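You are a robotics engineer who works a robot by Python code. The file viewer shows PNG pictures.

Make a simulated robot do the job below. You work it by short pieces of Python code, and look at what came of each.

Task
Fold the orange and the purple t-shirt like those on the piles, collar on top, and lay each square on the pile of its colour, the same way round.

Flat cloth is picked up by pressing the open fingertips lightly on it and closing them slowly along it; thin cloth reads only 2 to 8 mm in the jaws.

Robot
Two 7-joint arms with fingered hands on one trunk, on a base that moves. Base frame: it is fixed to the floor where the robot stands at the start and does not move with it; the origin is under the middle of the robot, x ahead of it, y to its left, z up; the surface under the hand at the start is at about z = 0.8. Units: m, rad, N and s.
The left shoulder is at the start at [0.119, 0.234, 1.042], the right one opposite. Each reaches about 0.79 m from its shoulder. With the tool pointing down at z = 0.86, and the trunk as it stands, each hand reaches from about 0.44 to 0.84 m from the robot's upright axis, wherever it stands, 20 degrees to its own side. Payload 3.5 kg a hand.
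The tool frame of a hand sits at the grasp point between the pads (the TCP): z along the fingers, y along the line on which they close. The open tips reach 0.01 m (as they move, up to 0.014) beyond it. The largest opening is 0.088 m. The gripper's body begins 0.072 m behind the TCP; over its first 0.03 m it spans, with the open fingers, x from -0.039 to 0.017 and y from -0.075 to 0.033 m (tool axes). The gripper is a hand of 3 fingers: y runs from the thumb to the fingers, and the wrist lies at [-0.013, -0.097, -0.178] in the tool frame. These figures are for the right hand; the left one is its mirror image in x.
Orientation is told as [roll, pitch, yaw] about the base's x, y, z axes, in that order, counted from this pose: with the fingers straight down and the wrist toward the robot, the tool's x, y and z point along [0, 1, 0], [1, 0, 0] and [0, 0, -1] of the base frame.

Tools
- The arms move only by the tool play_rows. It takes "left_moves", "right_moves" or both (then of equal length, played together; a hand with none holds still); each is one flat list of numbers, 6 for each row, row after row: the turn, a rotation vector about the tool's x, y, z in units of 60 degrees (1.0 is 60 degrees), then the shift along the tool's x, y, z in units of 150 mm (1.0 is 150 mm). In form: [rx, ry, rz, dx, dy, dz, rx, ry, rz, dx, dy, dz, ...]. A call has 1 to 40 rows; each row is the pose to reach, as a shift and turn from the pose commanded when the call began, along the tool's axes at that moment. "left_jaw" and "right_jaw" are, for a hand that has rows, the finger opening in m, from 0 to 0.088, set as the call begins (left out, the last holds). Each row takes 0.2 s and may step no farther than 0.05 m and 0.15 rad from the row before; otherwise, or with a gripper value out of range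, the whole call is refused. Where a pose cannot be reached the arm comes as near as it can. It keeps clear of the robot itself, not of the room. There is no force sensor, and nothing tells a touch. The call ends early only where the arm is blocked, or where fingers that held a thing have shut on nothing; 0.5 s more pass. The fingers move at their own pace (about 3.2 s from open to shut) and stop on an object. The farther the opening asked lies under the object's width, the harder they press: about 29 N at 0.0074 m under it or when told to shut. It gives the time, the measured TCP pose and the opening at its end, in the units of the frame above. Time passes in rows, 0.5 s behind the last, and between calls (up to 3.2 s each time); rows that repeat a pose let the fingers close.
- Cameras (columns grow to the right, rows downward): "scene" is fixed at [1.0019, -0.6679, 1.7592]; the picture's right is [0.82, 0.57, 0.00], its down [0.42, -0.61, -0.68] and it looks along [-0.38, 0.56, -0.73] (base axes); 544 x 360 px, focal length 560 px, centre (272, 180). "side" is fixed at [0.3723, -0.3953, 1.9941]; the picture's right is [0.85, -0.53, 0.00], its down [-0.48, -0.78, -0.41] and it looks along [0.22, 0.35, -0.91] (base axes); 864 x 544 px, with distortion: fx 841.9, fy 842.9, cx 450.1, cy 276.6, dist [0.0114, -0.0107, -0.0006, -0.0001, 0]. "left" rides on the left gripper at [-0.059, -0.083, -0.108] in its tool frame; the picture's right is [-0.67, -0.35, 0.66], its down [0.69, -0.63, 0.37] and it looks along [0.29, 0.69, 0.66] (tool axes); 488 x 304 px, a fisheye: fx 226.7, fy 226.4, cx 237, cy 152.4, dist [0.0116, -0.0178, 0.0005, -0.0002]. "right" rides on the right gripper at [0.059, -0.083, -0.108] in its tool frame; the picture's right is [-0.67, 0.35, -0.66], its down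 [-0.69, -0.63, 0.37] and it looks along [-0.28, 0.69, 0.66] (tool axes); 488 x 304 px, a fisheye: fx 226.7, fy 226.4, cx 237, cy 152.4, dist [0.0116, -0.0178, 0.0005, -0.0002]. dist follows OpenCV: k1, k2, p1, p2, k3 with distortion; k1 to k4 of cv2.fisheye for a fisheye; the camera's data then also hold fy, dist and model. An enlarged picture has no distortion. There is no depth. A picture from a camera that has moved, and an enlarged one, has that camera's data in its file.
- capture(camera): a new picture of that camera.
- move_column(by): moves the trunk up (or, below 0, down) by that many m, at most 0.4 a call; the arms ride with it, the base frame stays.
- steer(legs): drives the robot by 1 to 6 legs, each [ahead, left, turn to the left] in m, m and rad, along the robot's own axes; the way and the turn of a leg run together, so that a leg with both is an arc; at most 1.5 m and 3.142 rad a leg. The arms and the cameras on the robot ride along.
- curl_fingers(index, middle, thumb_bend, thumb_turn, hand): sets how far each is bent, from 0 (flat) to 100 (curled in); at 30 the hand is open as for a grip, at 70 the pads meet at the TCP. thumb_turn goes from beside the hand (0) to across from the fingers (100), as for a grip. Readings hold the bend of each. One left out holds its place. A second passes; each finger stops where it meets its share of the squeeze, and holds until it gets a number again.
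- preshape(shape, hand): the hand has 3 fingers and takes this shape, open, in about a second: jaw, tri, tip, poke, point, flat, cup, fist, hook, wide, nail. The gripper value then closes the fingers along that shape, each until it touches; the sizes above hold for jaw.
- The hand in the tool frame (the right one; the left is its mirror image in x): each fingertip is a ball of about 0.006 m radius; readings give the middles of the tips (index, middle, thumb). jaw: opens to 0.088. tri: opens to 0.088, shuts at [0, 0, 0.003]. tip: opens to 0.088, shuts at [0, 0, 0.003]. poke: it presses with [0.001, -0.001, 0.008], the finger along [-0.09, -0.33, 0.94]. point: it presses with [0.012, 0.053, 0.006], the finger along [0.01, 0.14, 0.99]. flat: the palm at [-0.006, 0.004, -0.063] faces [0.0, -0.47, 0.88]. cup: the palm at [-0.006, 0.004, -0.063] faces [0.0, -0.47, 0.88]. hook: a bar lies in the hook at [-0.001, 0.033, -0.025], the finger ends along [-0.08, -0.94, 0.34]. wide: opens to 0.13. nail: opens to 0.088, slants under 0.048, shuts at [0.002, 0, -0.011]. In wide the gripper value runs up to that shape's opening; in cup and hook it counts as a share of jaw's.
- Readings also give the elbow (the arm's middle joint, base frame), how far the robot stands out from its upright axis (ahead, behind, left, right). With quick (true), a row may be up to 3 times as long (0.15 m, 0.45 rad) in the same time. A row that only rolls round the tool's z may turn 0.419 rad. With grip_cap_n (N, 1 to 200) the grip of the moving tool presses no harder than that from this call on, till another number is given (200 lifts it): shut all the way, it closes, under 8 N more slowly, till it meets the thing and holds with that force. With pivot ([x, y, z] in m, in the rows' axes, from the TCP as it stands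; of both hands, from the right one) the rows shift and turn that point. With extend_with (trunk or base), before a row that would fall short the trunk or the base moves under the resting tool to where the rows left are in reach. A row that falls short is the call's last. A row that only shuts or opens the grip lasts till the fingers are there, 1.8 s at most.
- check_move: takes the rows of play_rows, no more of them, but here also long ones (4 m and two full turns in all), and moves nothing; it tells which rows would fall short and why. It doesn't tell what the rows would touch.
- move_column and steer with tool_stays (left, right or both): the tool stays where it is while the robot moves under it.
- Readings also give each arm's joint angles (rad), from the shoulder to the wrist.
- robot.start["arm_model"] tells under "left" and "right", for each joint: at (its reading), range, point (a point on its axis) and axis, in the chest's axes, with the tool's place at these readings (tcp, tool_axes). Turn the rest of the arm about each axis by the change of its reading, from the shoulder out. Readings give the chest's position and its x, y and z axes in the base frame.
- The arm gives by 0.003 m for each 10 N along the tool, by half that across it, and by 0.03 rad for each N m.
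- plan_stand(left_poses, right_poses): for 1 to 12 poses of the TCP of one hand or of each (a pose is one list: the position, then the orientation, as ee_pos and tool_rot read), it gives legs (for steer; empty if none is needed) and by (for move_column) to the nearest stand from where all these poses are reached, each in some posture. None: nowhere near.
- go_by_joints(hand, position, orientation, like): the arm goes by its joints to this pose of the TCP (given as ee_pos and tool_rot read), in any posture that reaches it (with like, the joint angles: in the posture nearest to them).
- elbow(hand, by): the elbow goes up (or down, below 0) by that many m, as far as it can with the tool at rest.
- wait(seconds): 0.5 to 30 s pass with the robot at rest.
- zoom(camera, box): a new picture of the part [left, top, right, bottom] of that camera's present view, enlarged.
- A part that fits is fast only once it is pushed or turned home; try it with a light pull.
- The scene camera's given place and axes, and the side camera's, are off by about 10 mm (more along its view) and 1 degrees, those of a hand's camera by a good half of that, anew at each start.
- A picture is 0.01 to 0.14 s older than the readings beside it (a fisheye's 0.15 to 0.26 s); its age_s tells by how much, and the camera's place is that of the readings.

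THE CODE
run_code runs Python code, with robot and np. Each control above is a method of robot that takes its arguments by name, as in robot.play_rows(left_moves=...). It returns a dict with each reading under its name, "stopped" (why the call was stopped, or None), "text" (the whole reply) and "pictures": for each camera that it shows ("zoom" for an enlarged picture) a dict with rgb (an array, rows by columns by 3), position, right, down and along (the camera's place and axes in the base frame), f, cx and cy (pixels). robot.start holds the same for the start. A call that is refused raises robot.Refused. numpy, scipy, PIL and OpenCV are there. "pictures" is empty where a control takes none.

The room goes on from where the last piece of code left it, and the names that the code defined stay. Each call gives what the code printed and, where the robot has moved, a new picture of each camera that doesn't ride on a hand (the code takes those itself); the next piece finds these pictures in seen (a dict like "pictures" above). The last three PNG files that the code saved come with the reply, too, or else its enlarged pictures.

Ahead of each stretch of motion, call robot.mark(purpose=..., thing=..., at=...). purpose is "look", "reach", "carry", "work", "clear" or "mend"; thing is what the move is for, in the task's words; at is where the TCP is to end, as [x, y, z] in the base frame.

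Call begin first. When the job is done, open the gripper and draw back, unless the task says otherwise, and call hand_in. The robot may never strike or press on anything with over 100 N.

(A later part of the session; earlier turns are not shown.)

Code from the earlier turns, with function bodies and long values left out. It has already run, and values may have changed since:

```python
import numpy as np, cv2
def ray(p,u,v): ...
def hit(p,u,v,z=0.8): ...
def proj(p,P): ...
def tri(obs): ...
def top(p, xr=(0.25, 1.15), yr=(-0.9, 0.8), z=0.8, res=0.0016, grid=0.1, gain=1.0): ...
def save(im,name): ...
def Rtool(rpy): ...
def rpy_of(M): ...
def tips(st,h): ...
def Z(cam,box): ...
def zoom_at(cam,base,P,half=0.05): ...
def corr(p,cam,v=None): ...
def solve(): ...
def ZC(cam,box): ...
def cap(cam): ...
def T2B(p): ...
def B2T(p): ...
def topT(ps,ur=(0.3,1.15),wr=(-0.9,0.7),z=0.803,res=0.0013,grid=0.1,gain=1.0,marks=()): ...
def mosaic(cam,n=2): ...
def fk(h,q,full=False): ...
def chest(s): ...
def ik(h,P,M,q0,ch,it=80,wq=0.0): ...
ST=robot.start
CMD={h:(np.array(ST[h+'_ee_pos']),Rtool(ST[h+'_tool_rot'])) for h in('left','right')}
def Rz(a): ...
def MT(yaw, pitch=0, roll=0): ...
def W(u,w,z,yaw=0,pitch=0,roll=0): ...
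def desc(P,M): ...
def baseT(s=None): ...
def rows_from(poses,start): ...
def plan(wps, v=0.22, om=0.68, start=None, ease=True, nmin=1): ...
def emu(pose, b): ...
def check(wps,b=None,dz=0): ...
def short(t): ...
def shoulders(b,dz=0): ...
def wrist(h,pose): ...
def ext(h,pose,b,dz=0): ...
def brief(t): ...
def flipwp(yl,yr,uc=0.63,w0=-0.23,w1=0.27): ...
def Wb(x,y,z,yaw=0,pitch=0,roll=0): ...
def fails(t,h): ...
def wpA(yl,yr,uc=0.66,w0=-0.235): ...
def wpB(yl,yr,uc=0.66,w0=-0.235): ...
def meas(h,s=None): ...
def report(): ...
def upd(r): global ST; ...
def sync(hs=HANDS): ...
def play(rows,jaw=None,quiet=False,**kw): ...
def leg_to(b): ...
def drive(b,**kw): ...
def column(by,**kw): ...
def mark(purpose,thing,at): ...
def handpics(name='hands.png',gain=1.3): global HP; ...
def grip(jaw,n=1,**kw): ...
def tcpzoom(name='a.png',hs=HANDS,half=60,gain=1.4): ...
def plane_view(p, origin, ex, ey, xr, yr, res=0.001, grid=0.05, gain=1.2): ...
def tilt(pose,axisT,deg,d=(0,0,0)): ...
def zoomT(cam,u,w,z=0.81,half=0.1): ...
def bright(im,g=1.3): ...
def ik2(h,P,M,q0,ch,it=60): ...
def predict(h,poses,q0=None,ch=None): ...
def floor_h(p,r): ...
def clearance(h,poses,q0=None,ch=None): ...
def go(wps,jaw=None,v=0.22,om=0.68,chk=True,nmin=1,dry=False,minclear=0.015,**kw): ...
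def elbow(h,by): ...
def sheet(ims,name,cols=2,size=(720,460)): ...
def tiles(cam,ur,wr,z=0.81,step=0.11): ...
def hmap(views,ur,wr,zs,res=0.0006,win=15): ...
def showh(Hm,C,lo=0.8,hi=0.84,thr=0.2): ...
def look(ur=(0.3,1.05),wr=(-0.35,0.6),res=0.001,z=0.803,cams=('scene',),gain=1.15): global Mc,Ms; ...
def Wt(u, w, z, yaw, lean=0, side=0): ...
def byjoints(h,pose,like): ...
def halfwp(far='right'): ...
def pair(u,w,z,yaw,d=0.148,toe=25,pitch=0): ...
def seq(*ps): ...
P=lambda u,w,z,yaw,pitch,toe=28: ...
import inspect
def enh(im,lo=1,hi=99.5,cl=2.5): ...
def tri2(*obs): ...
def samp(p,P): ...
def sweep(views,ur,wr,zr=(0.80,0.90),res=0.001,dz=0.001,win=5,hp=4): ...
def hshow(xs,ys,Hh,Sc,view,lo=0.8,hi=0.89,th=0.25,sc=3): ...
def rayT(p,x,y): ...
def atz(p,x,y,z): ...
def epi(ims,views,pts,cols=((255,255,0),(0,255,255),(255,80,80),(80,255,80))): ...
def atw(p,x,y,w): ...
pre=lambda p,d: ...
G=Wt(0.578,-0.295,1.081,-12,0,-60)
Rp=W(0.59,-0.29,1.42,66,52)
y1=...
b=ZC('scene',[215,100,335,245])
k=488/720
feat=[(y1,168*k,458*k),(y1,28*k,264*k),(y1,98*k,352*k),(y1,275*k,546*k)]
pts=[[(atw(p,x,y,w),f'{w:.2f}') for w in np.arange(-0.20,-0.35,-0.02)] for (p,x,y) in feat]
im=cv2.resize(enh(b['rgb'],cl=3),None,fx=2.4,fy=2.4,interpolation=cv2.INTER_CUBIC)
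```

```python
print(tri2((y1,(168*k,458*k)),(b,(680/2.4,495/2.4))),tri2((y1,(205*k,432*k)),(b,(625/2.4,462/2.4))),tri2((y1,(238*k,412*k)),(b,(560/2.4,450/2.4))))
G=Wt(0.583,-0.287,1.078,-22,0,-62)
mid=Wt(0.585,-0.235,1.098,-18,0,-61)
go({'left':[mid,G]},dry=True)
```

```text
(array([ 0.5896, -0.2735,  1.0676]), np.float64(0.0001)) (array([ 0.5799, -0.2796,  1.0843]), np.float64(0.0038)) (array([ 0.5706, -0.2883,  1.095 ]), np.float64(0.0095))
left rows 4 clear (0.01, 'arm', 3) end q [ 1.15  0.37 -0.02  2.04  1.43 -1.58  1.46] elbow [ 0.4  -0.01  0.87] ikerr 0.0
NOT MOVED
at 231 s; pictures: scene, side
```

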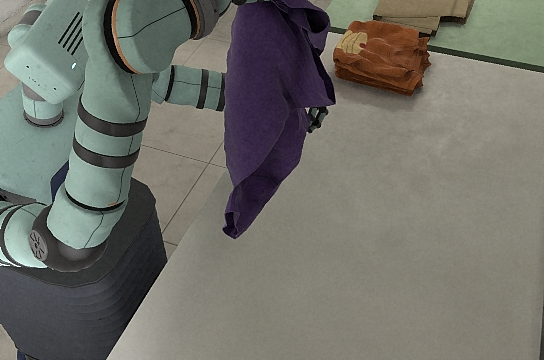

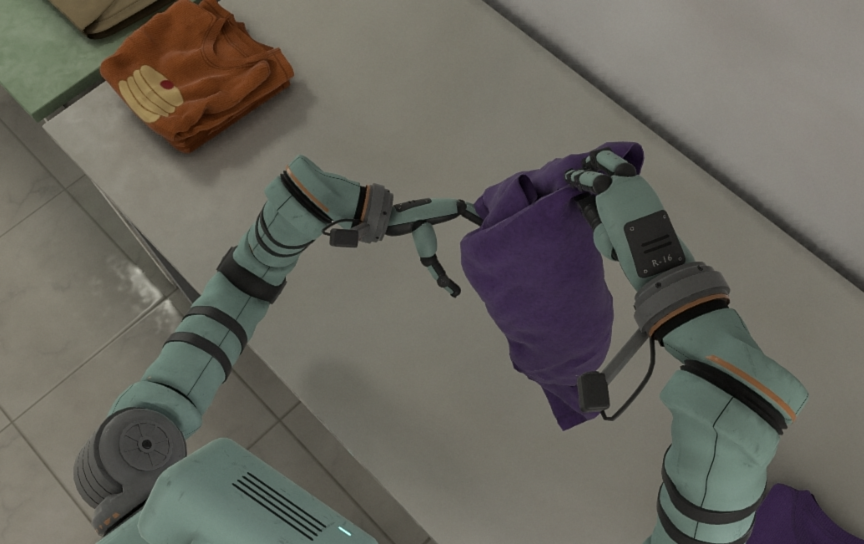

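```python
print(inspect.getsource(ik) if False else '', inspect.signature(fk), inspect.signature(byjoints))
import dis
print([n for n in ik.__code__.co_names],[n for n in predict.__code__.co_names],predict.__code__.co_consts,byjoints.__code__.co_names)
o=predict('left',[CMD['left']]);print(len(o[0]),o[0][0].round(2),np.array(o[0][1]).round(2),o[0][2])
AM=robot.start['arm_model'];print([j['range'] for j in AM['left']['joints']] if 'joints' in AM['left'] else AM['left'])
```

```text
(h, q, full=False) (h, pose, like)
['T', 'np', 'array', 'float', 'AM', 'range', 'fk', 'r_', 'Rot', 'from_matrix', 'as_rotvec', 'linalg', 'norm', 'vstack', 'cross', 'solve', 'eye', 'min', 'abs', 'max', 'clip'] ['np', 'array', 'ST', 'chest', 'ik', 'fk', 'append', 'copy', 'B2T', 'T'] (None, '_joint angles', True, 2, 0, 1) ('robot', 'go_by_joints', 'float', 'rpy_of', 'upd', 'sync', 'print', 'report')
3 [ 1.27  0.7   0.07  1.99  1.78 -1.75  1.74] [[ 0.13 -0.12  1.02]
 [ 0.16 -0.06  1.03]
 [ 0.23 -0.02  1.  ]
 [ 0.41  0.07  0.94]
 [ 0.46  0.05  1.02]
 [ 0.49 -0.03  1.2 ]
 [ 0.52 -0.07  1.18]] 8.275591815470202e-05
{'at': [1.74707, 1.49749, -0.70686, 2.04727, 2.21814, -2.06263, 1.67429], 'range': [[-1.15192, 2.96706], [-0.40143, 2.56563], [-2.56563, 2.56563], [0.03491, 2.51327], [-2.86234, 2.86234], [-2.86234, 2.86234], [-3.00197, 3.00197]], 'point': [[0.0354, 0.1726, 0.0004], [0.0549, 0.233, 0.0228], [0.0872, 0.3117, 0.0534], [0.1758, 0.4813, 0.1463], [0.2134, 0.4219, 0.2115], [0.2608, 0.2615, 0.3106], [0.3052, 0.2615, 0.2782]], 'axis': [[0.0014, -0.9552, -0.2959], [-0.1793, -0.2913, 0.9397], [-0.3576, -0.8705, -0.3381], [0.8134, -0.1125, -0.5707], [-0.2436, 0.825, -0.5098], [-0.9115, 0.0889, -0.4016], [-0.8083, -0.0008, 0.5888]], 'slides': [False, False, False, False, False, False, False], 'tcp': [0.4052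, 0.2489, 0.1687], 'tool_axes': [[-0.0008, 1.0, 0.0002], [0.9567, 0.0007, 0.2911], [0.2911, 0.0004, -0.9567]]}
at 231 s; pictures: none, as the robot has not moved
```

```python
def postures(h,pose,ds=(0,0.15,0.3,0.45,0.6,0.8)):
    q=np.array(ST[h+'_joint angles']);out=[]
    for d in ds:
        o=predict(h,[pose]*3,q0=q+d*np.array([0.9,0.7,-0.9,0,0,0,0]))[-1];out.append(o[0])
        print(d,o[0].round(2),'elbow',o[1][3].round(2),round(o[2],4))
    return out
mid=Wt(0.594,-0.222,1.088,-14,0,-78);G=Wt(0.590,-0.286,1.082,-16,-6,-82)
qs=postures('left',mid)
for q in qs[2:5]:
    w_,o=clearance('left',plan({'left':[G]},start={'left':mid})['left'],q0=q);print(w_,o[-1][0].round(2),o[-1][1][3].round(2))
```

```text
0 [ 1.02  0.36  0.17  2.05  1.52 -1.48  1.49] elbow [0.38 0.   0.84] 0.0
0.15 [ 1.01  0.44  0.12  2.05  1.52 -1.38  1.5 ] elbow [0.38 0.03 0.84] 0.0001
0.3 [ 1.    0.54  0.05  2.05  1.52 -1.26  1.5 ] elbow [0.37 0.05 0.85] 0.0
0.45 [ 0.99  0.66 -0.02  2.05  1.51 -1.12  1.51] elbow [0.37 0.08 0.87] 0.0001
0.6 [ 1.01  0.81 -0.13  2.05  1.5  -0.95  1.53] elbow [0.36 0.12 0.89] 0.0
0.8 [ 1.07  1.06 -0.34  2.05  1.47 -0.64  1.56] elbow [0.35 0.16 0.95] 0.0
(-0.017, 'arm', 1) [ 1.03  0.38 -0.04  1.98  1.45 -1.17  1.4 ] [0.38 0.   0.84]
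(-0.003, 'arm', 1) [ 1.04  0.5  -0.12  1.98  1.45 -1.04  1.42] [0.38 0.03 0.85]
(0.02, 'arm', 1) [ 1.06  0.64 -0.23  1.99  1.44 -0.87  1.45] [0.38 0.07 0.88]
at 231 s; pictures: none, as the robot has not moved
```

```python
w_,o=clearance('left',plan({'left':[G]},start={'left':mid})['left'],q0=qs[5]);print(w_,o[-1][0].round(2),o[-1][1][3].round(2))
byjoints('left',mid,list(map(float,qs[5])))
print(B2T(np.array(ST['left_elbow'])))
y1=ZC('left',[190,110,370,290]);b=ZC('scene',[215,100,345,245])
sheet([enh(y1['rgb']),enh(b['rgb'])],'a.png',2,(800,720))
```

```text
(0.069, 'arm', 1) [ 1.14  0.86 -0.43  1.99  1.39 -0.59  1.51] [0.38 0.11 0.92]
t 233.7 stopped None base [ 0.041 -0.295 -0.539] trunk [-0.122, 0.333]
left [0.5936, -0.2223, 1.0881, -2.8, 13.7, -77.5] err [0. 0. 0.] grip 0.0586 bend [43.0, 43.0, 44.0, 99.0] q [1.443, 1.408, -0.913, 2.091, 1.049, -0.175, 1.991]
right [0.589, -0.2908, 1.4203, 65.9, 52.0, 0.3] err [-1.  -0.8  0.3] grip 0.0 bend [68.0, 71.0, 69.0, 100.0] q [2.227, 0.663, -0.295, 1.007, 1.977, -1.384, 0.298]
[0.32900463 0.18880135 1.063     ]
at 234 s; pictures: scene, side, a.png
```

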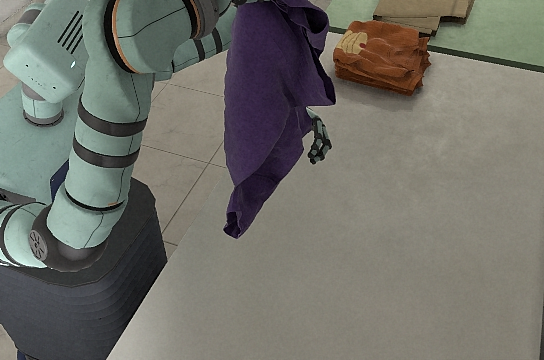

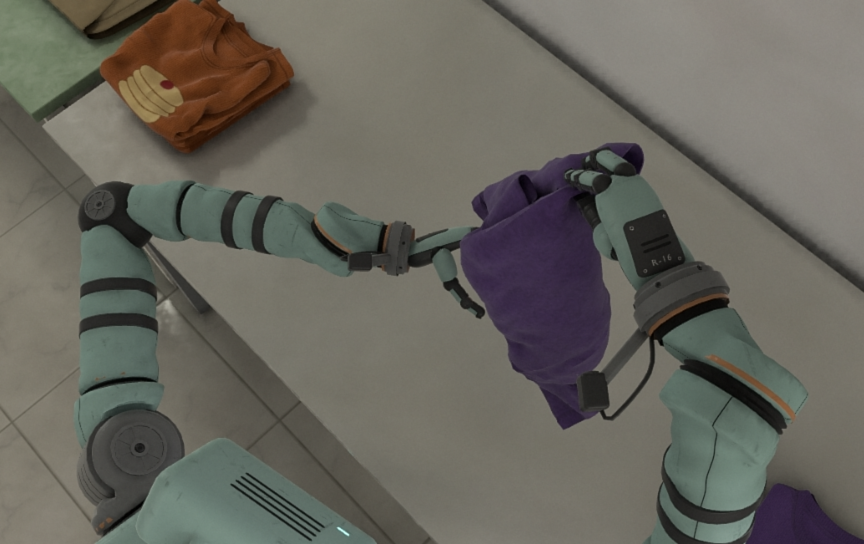

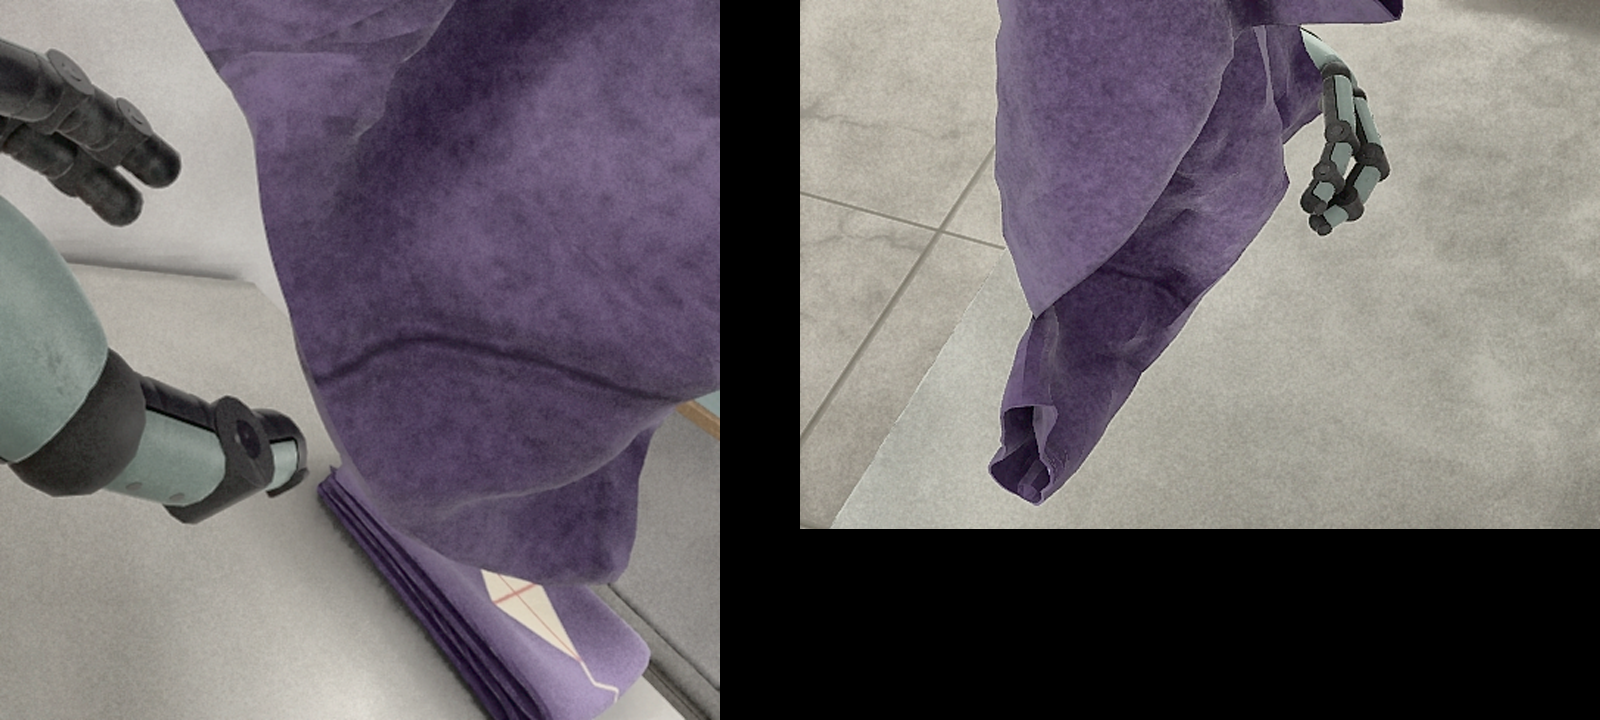

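```python
k=488/720;kb=544/800
A_=tri2((y1,(317*k,383*k)),(b,(387*kb,305*kb)));print(A_,tri2((y1,(365*k,352*k)),(b,(362*kb,285*kb))),tri2((y1,(420*k,340*k)),(b,(335*kb,275*kb))))
G=Wt(0.586,-0.288,1.084,-16,-8,-80)
if go({'left':[G]},v=0.07):
    y1=ZC('left',[190,110,370,290]);b=ZC('scene',[215,100,345,245])
    sheet([enh(y1['rgb']),enh(b['rgb'])],'a.png',2,(800,720))
```

```text
(array([ 0.5869, -0.2738,  1.0664]), np.float64(0.0026)) (array([ 0.5791, -0.2773,  1.0806]), np.float64(0.0052)) (array([ 0.5707, -0.2839,  1.0902]), np.float64(0.0067))
t 237.9 stopped None base [ 0.041 -0.295 -0.539] trunk [-0.122, 0.333]
left [0.5859, -0.2885, 1.0846, -11.1, 14.4, -79.6] err [-0.1 -0.5  0.6] grip 0.0586 bend [43.0, 43.0, 44.0, 99.0] q [1.562, 1.225, -1.037, 2.009, 1.077, -0.101, 1.894]
right [0.589, -0.2912, 1.4203, 65.9, 52.1, 0.3] err [-1.  -1.2  0.3] grip 0.0 bend [68.0, 71.0, 69.0, 100.0] q [2.227, 0.663, -0.295, 1.007, 1.977, -1.384, 0.298]
at 238 s; pictures: scene, side, a.png
```

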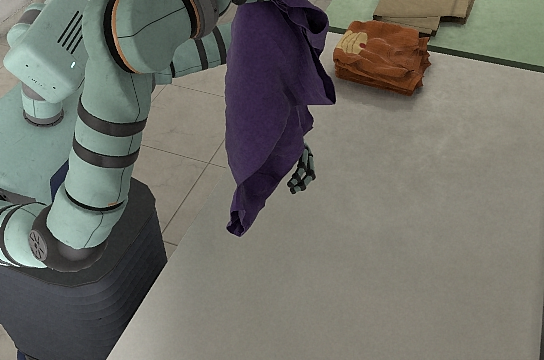

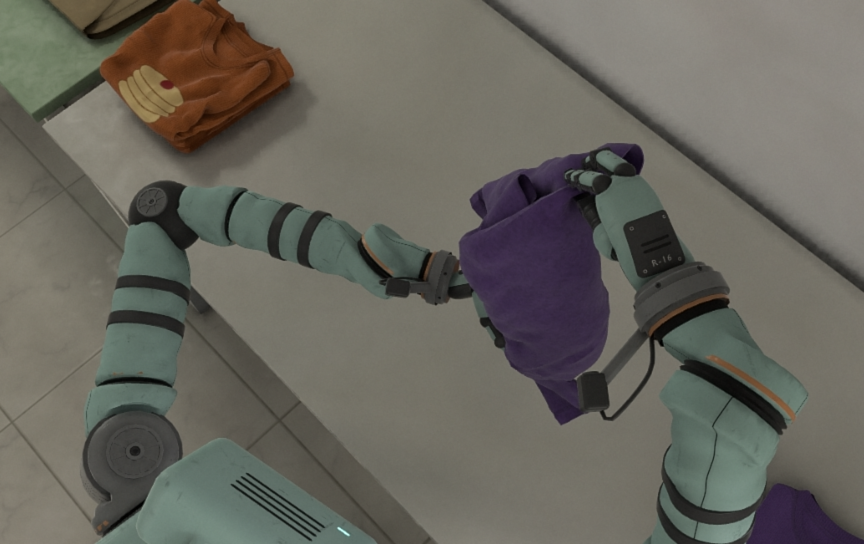

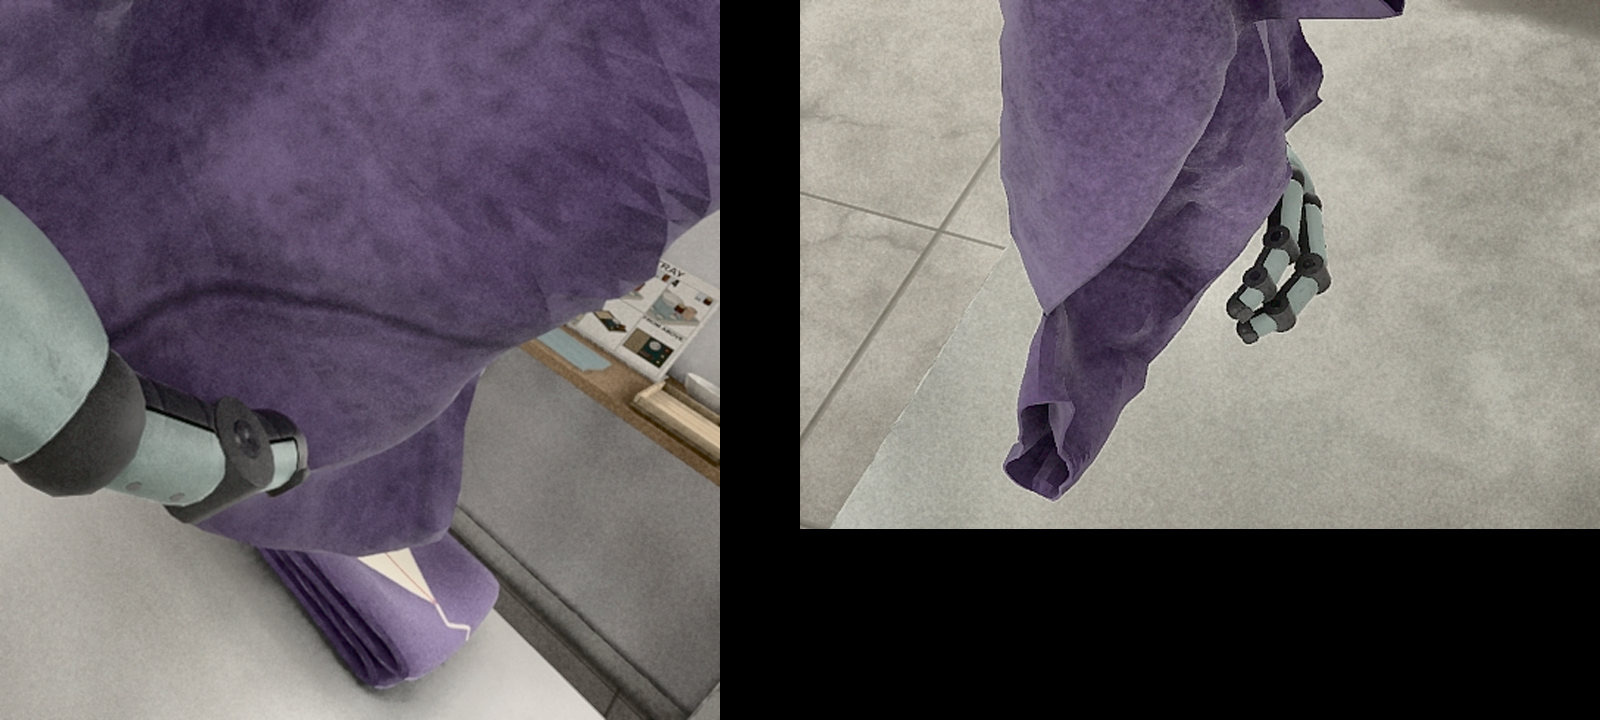

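```python
grip({'left':0.0})
print(ST['left_fingertips'])
y1=ZC('left',[170,110,350,290]);b=ZC('scene',[215,100,345,245])
sheet([enh(y1['rgb']),enh(b['rgb'])],'a.png',2,(800,720))
```

```text
t 241.2 stopped None base [ 0.041 -0.295 -0.539] trunk [-0.122, 0.333]
left [0.5858, -0.2881, 1.0843, -11.0, 14.4, -79.6] err [-0.2 -0.1  0.3] grip 0.0 bend [71.0, 72.0, 70.0, 100.0] q [1.559, 1.225, -1.037, 2.009, 1.075, -0.101, 1.894]
right [0.589, -0.2911, 1.4203, 65.9, 52.1, 0.3] err [-1.  -1.1  0.3] grip 0.0 bend [68.0, 71.0, 69.0, 100.0] q [2.227, 0.663, -0.295, 1.007, 1.977, -1.384, 0.298]
[[-0.0065, 0.0006, 0.003], [0.0101, -0.0008, 0.0027], [0.0013, -0.0077, 0.0024]]
at 242 s; pictures: scene, side, a.png
```

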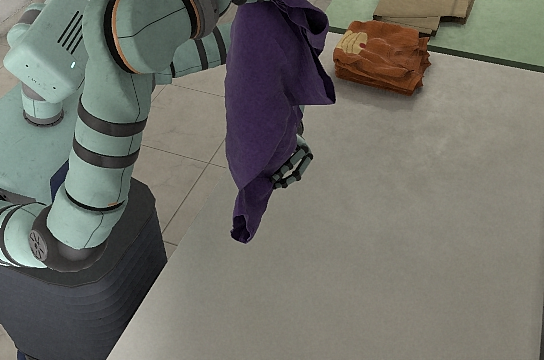

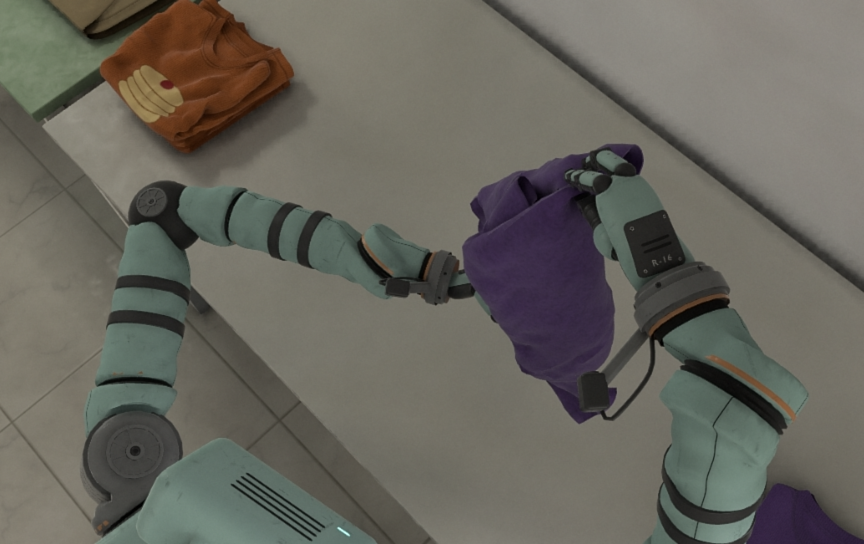

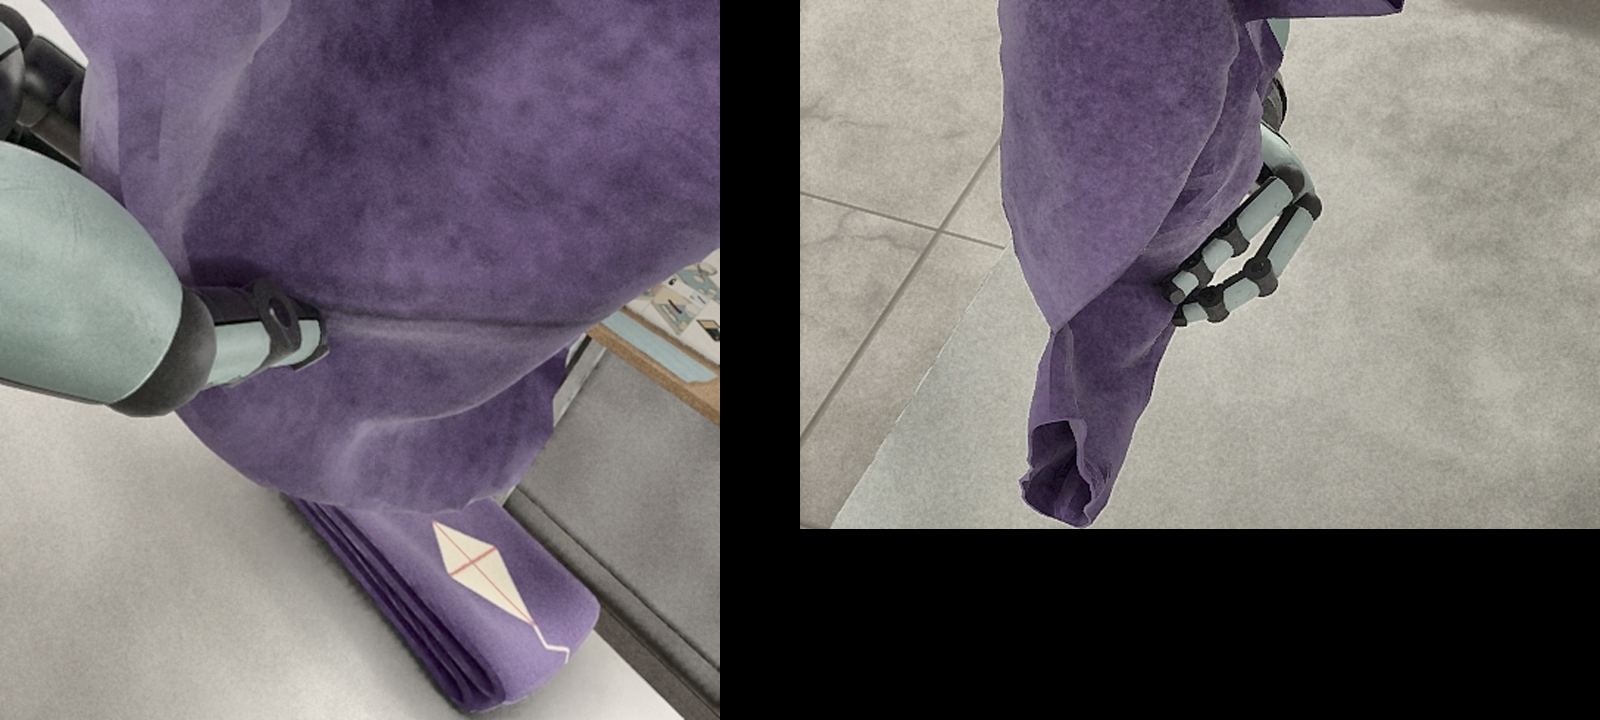

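```python
L=[Wt(0.585,-0.185,1.14,-14,0,-62),Wt(0.58,-0.125,1.25,-12,22,-42),Wt(0.58,-0.13,1.36,-12,38,-28)]
R=[W(0.588,-0.38,1.39,60,50),W(0.585,-0.43,1.32,52,44),W(0.585,-0.42,1.24,45,36)]
if go({'left':L,'right':R},v=0.18,dry=True):
    mark('work','purple t-shirt',[0.58,-0.13,1.36])
    go({'left':L,'right':R},v=0.18)
    handpics()
    b=ZC('scene',[130,0,400,330]);a=ZC('side',[330,60,760,480])
    sheet([enh(b['rgb']),enh(a['rgb'])],'a.png',2,(800,600))
```

```text
left rows 12 clear (0.235, 'arm', 0) end q [ 2.94  1.16 -2.54  2.12 -0.08  0.22  2.97] elbow [0.29 0.08 1.29] ikerr 0.3947
right rows 12 clear (0.244, 'arm', 11) end q [ 1.73  1.13 -0.33  1.75  1.93 -1.48  0.75] elbow [ 0.39 -0.72  1.1 ] ikerr 0.0002
dry ok
t 246.1 stopped None base [ 0.041 -0.295 -0.539] trunk [-0.122, 0.333]
left [0.5804, -0.1289, 1.3597, 7.3, 38.9, -26.9] err [ 0.4  1.1 -0.3] grip 0.0 bend [71.0, 72.0, 70.0, 100.0] q [2.274, 1.272, -0.757, 1.663, 1.733, -1.677, 1.592]
right [0.5841, -0.4214, 1.2401, 45.1, 36.2, 0.2] err [-0.9 -1.4  0.1] grip 0.0 bend [68.0, 71.0, 69.0, 100.0] q [1.733, 1.131, -0.312, 1.763, 1.944, -1.496, 0.759]
at 247 s; pictures: scene, side, hands.png, a.png
```

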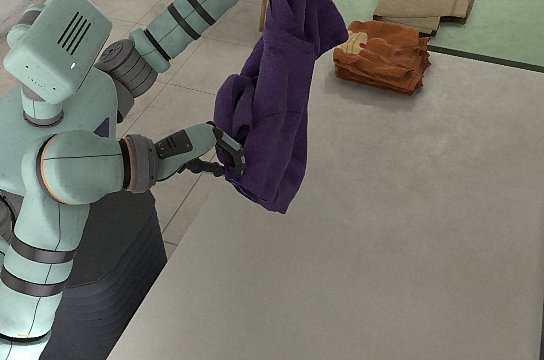

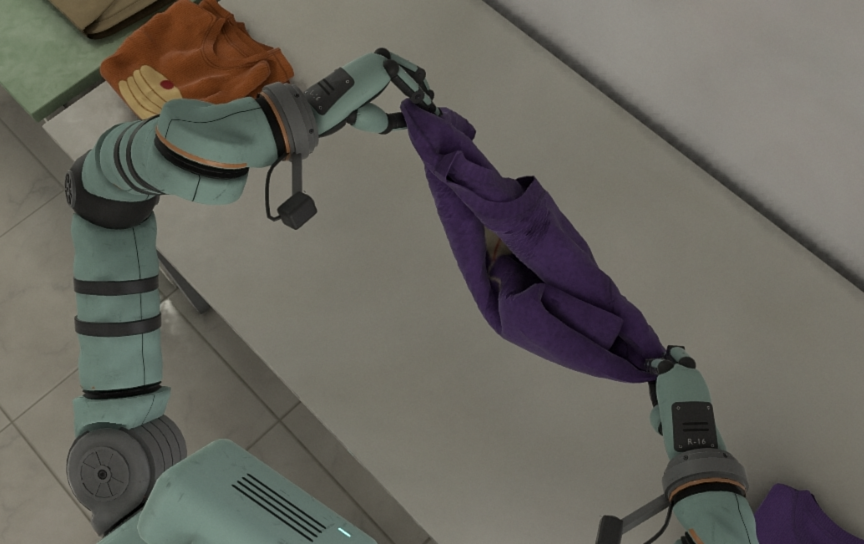

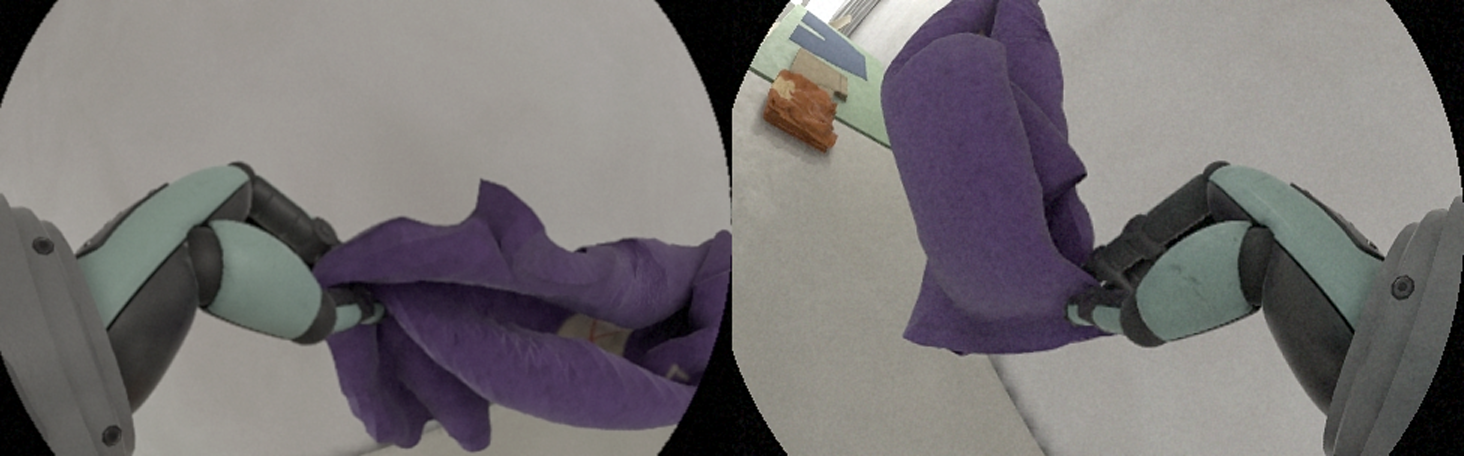

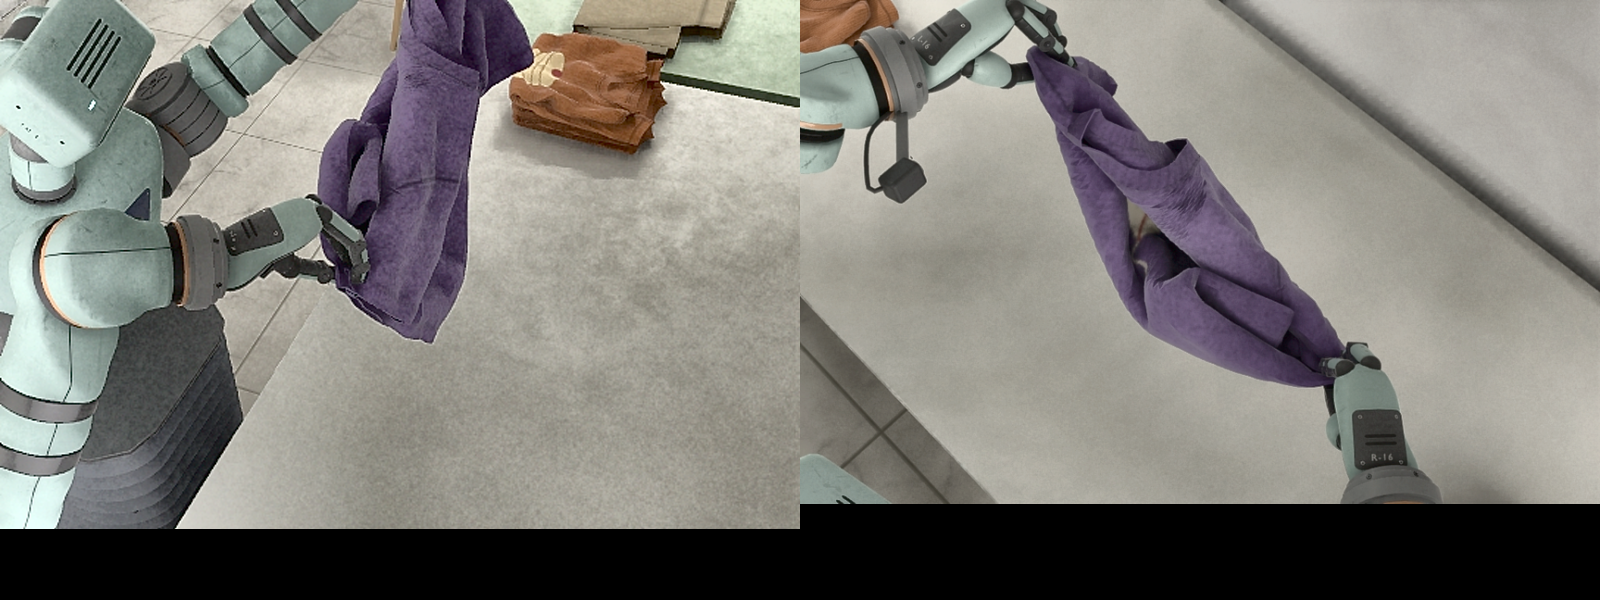

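```python
mark('clear','purple t-shirt',[0.56,-0.43,1.12])
R1=W(0.575,-0.35,1.13,35,20)
if go({'right':[R1]},v=0.18):
    go({'right':[R1,Wt(0.56,-0.42,1.13,16,3,45)]},jaw={'right':0.06},v=0.07,nmin=6)
    handpics()
    b=ZC('scene',[130,0,400,330]);a=ZC('side',[330,60,760,480])
    sheet([enh(b['rgb']),enh(a['rgb'])],'a.png',2,(800,600))
```

```text
t 248.0 stopped None base [ 0.041 -0.295 -0.539] trunk [-0.122, 0.333]
left [0.5804, -0.1289, 1.3597, 7.3, 38.9, -26.9] err [ 0.4  1.1 -0.3] grip 0.0 bend [71.0, 72.0, 70.0, 100.0] q [2.274, 1.272, -0.757, 1.663, 1.733, -1.677, 1.593]
right [0.5742, -0.3505, 1.1303, 34.9, 20.4, 0.2] err [-0.8 -0.5  0.3] grip 0.0 bend [69.0, 71.0, 68.0, 100.0] q [1.838, 1.049, -0.665, 1.953, 1.803, -1.644, 1.239]
t 250.7 stopped None base [ 0.041 -0.295 -0.539] trunk [-0.122, 0.333]
left [0.5805, -0.1292, 1.3597, 7.3, 38.9, -26.8] err [ 0.5  0.8 -0.3] grip 0.0 bend [71.0, 72.0, 70.0, 100.0] q [2.272, 1.272, -0.757, 1.665, 1.733, -1.676, 1.592]
right [0.5594, -0.4206, 1.1303, 9.7, 13.4, 43.4] err [-0.6 -0.6  0.3] grip 0.0582 bend [43.0, 43.0, 44.0, 99.0] q [1.419, 1.332, -0.358, 2.03, 1.953, -1.258, 1.487]
at 252 s; pictures: scene, side, hands.png, a.png
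```

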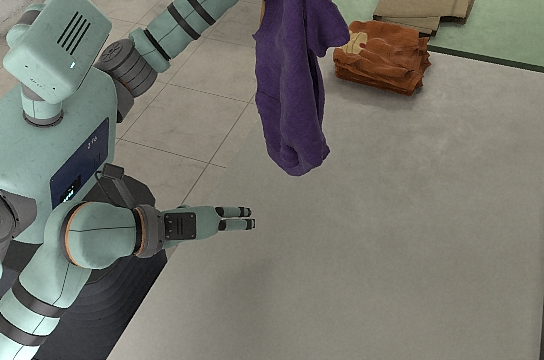

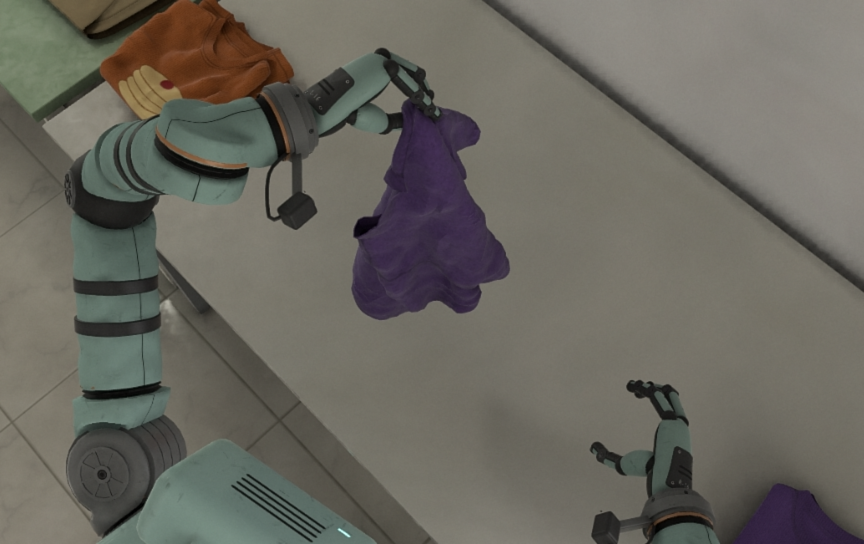

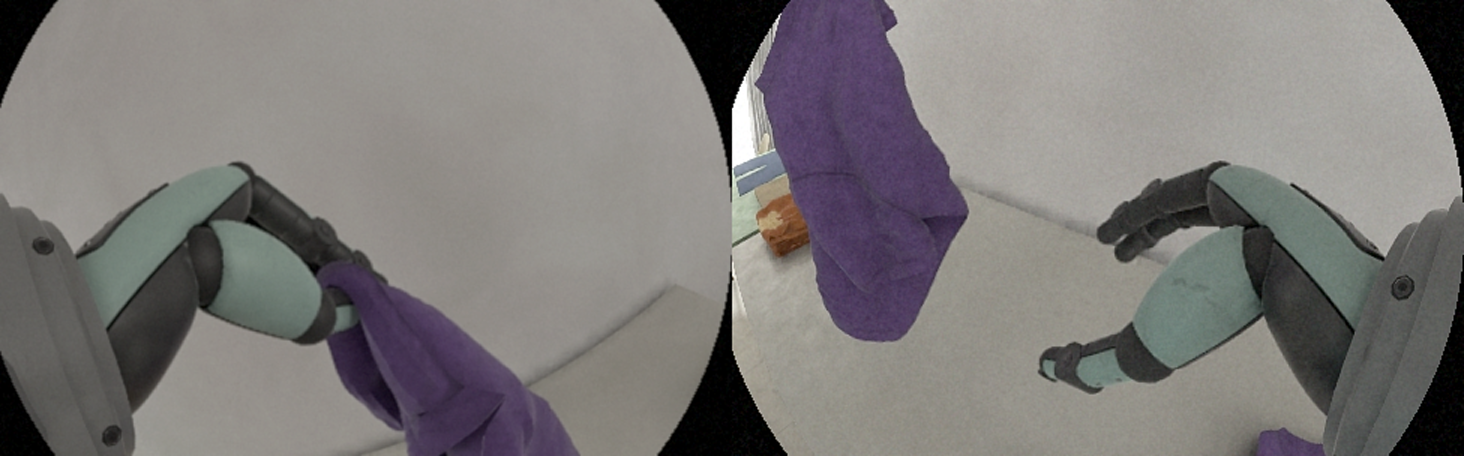

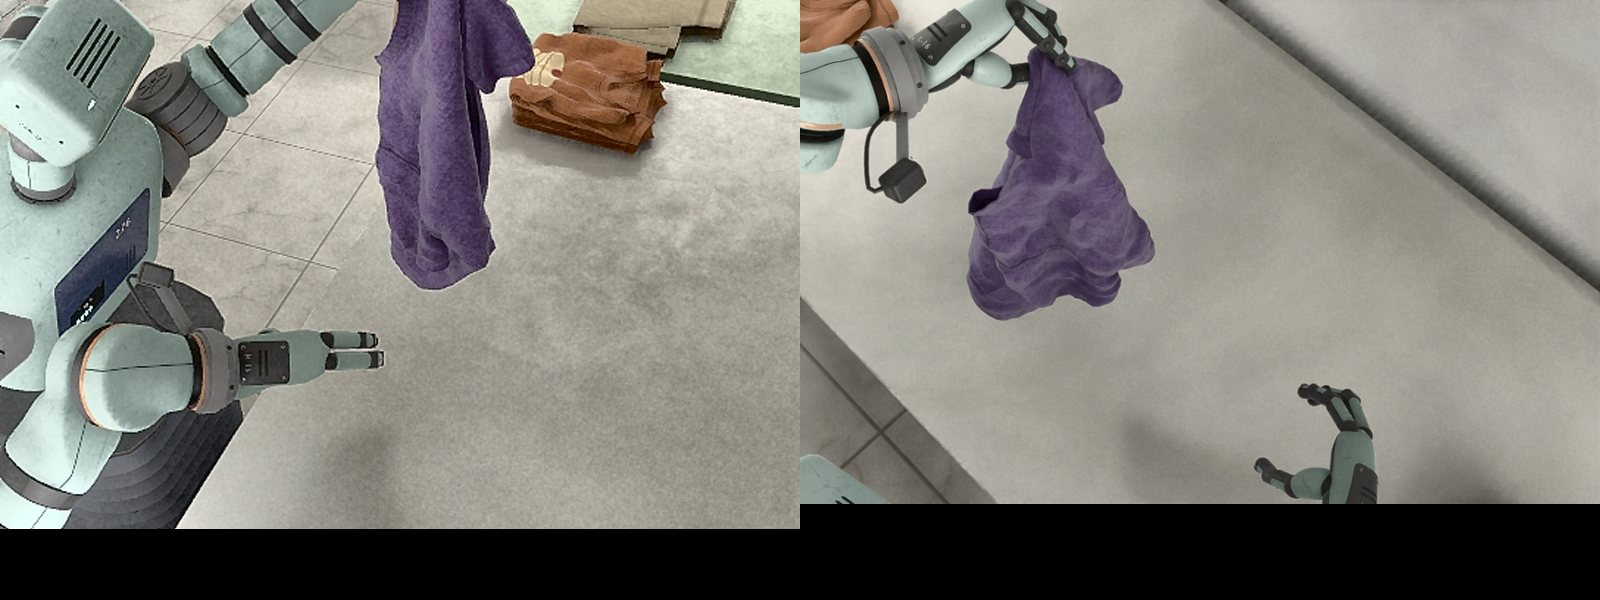

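```python
r1=ZC('right',[5,0,175,235]);b=ZC('scene',[225,10,365,185]);a=ZC('side',[335,90,525,330]);l1=ZC('left',[210,170,400,304])
sheet([enh(x['rgb'],cl=2.5) for x in (r1,b,a,l1)],'a.png',2,(800,740))
print(B2T(r1['position']))
```

```text
[ 0.45804679 -0.46645293  1.22639344]
at 255 s; pictures: a.png
```

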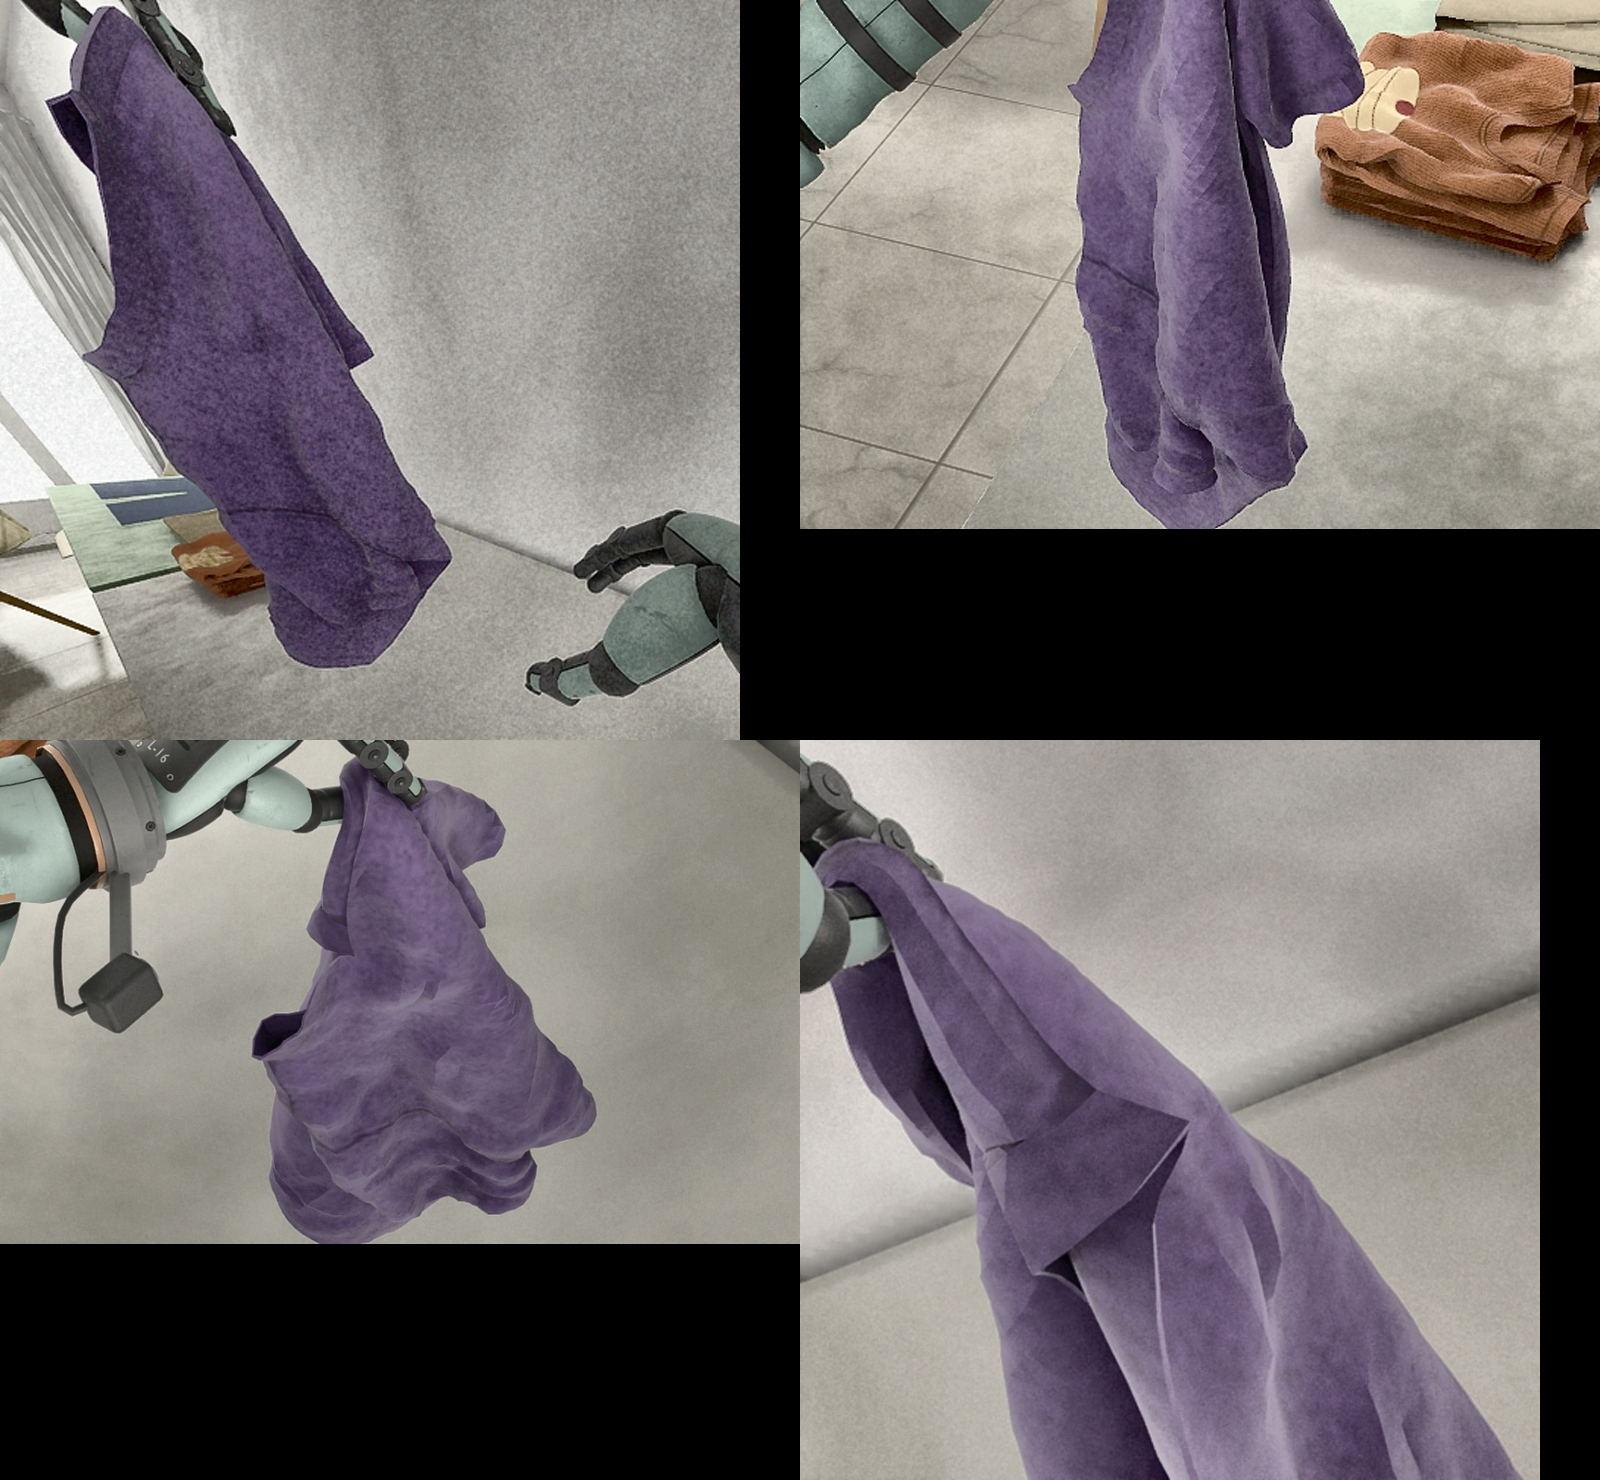

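```python
r1=ZC('right',[15,60,115,175]);b=ZC('scene',[240,45,315,140]);a=ZC('side',[345,205,455,320])
ims=[enh(x['rgb'],cl=3) for x in (r1,b,a)]
ims=[cv2.resize(im,None,fx=1.5,fy=1.5,interpolation=cv2.INTER_CUBIC) for im in ims[:2]]+[ims[2]]
print([i.shape for i in ims])
cv=np.zeros((1290,1560,3),np.uint8);cv[:732,:732]=ims[0];cv[:540,740:740+816]=ims[1];cv[740:740+544,:864]=ims[2]
save(cv,'a.png')
```

```text
[(732, 732, 3), (540, 816, 3), (544, 864, 3)]
at 255 s; pictures: a.png
```

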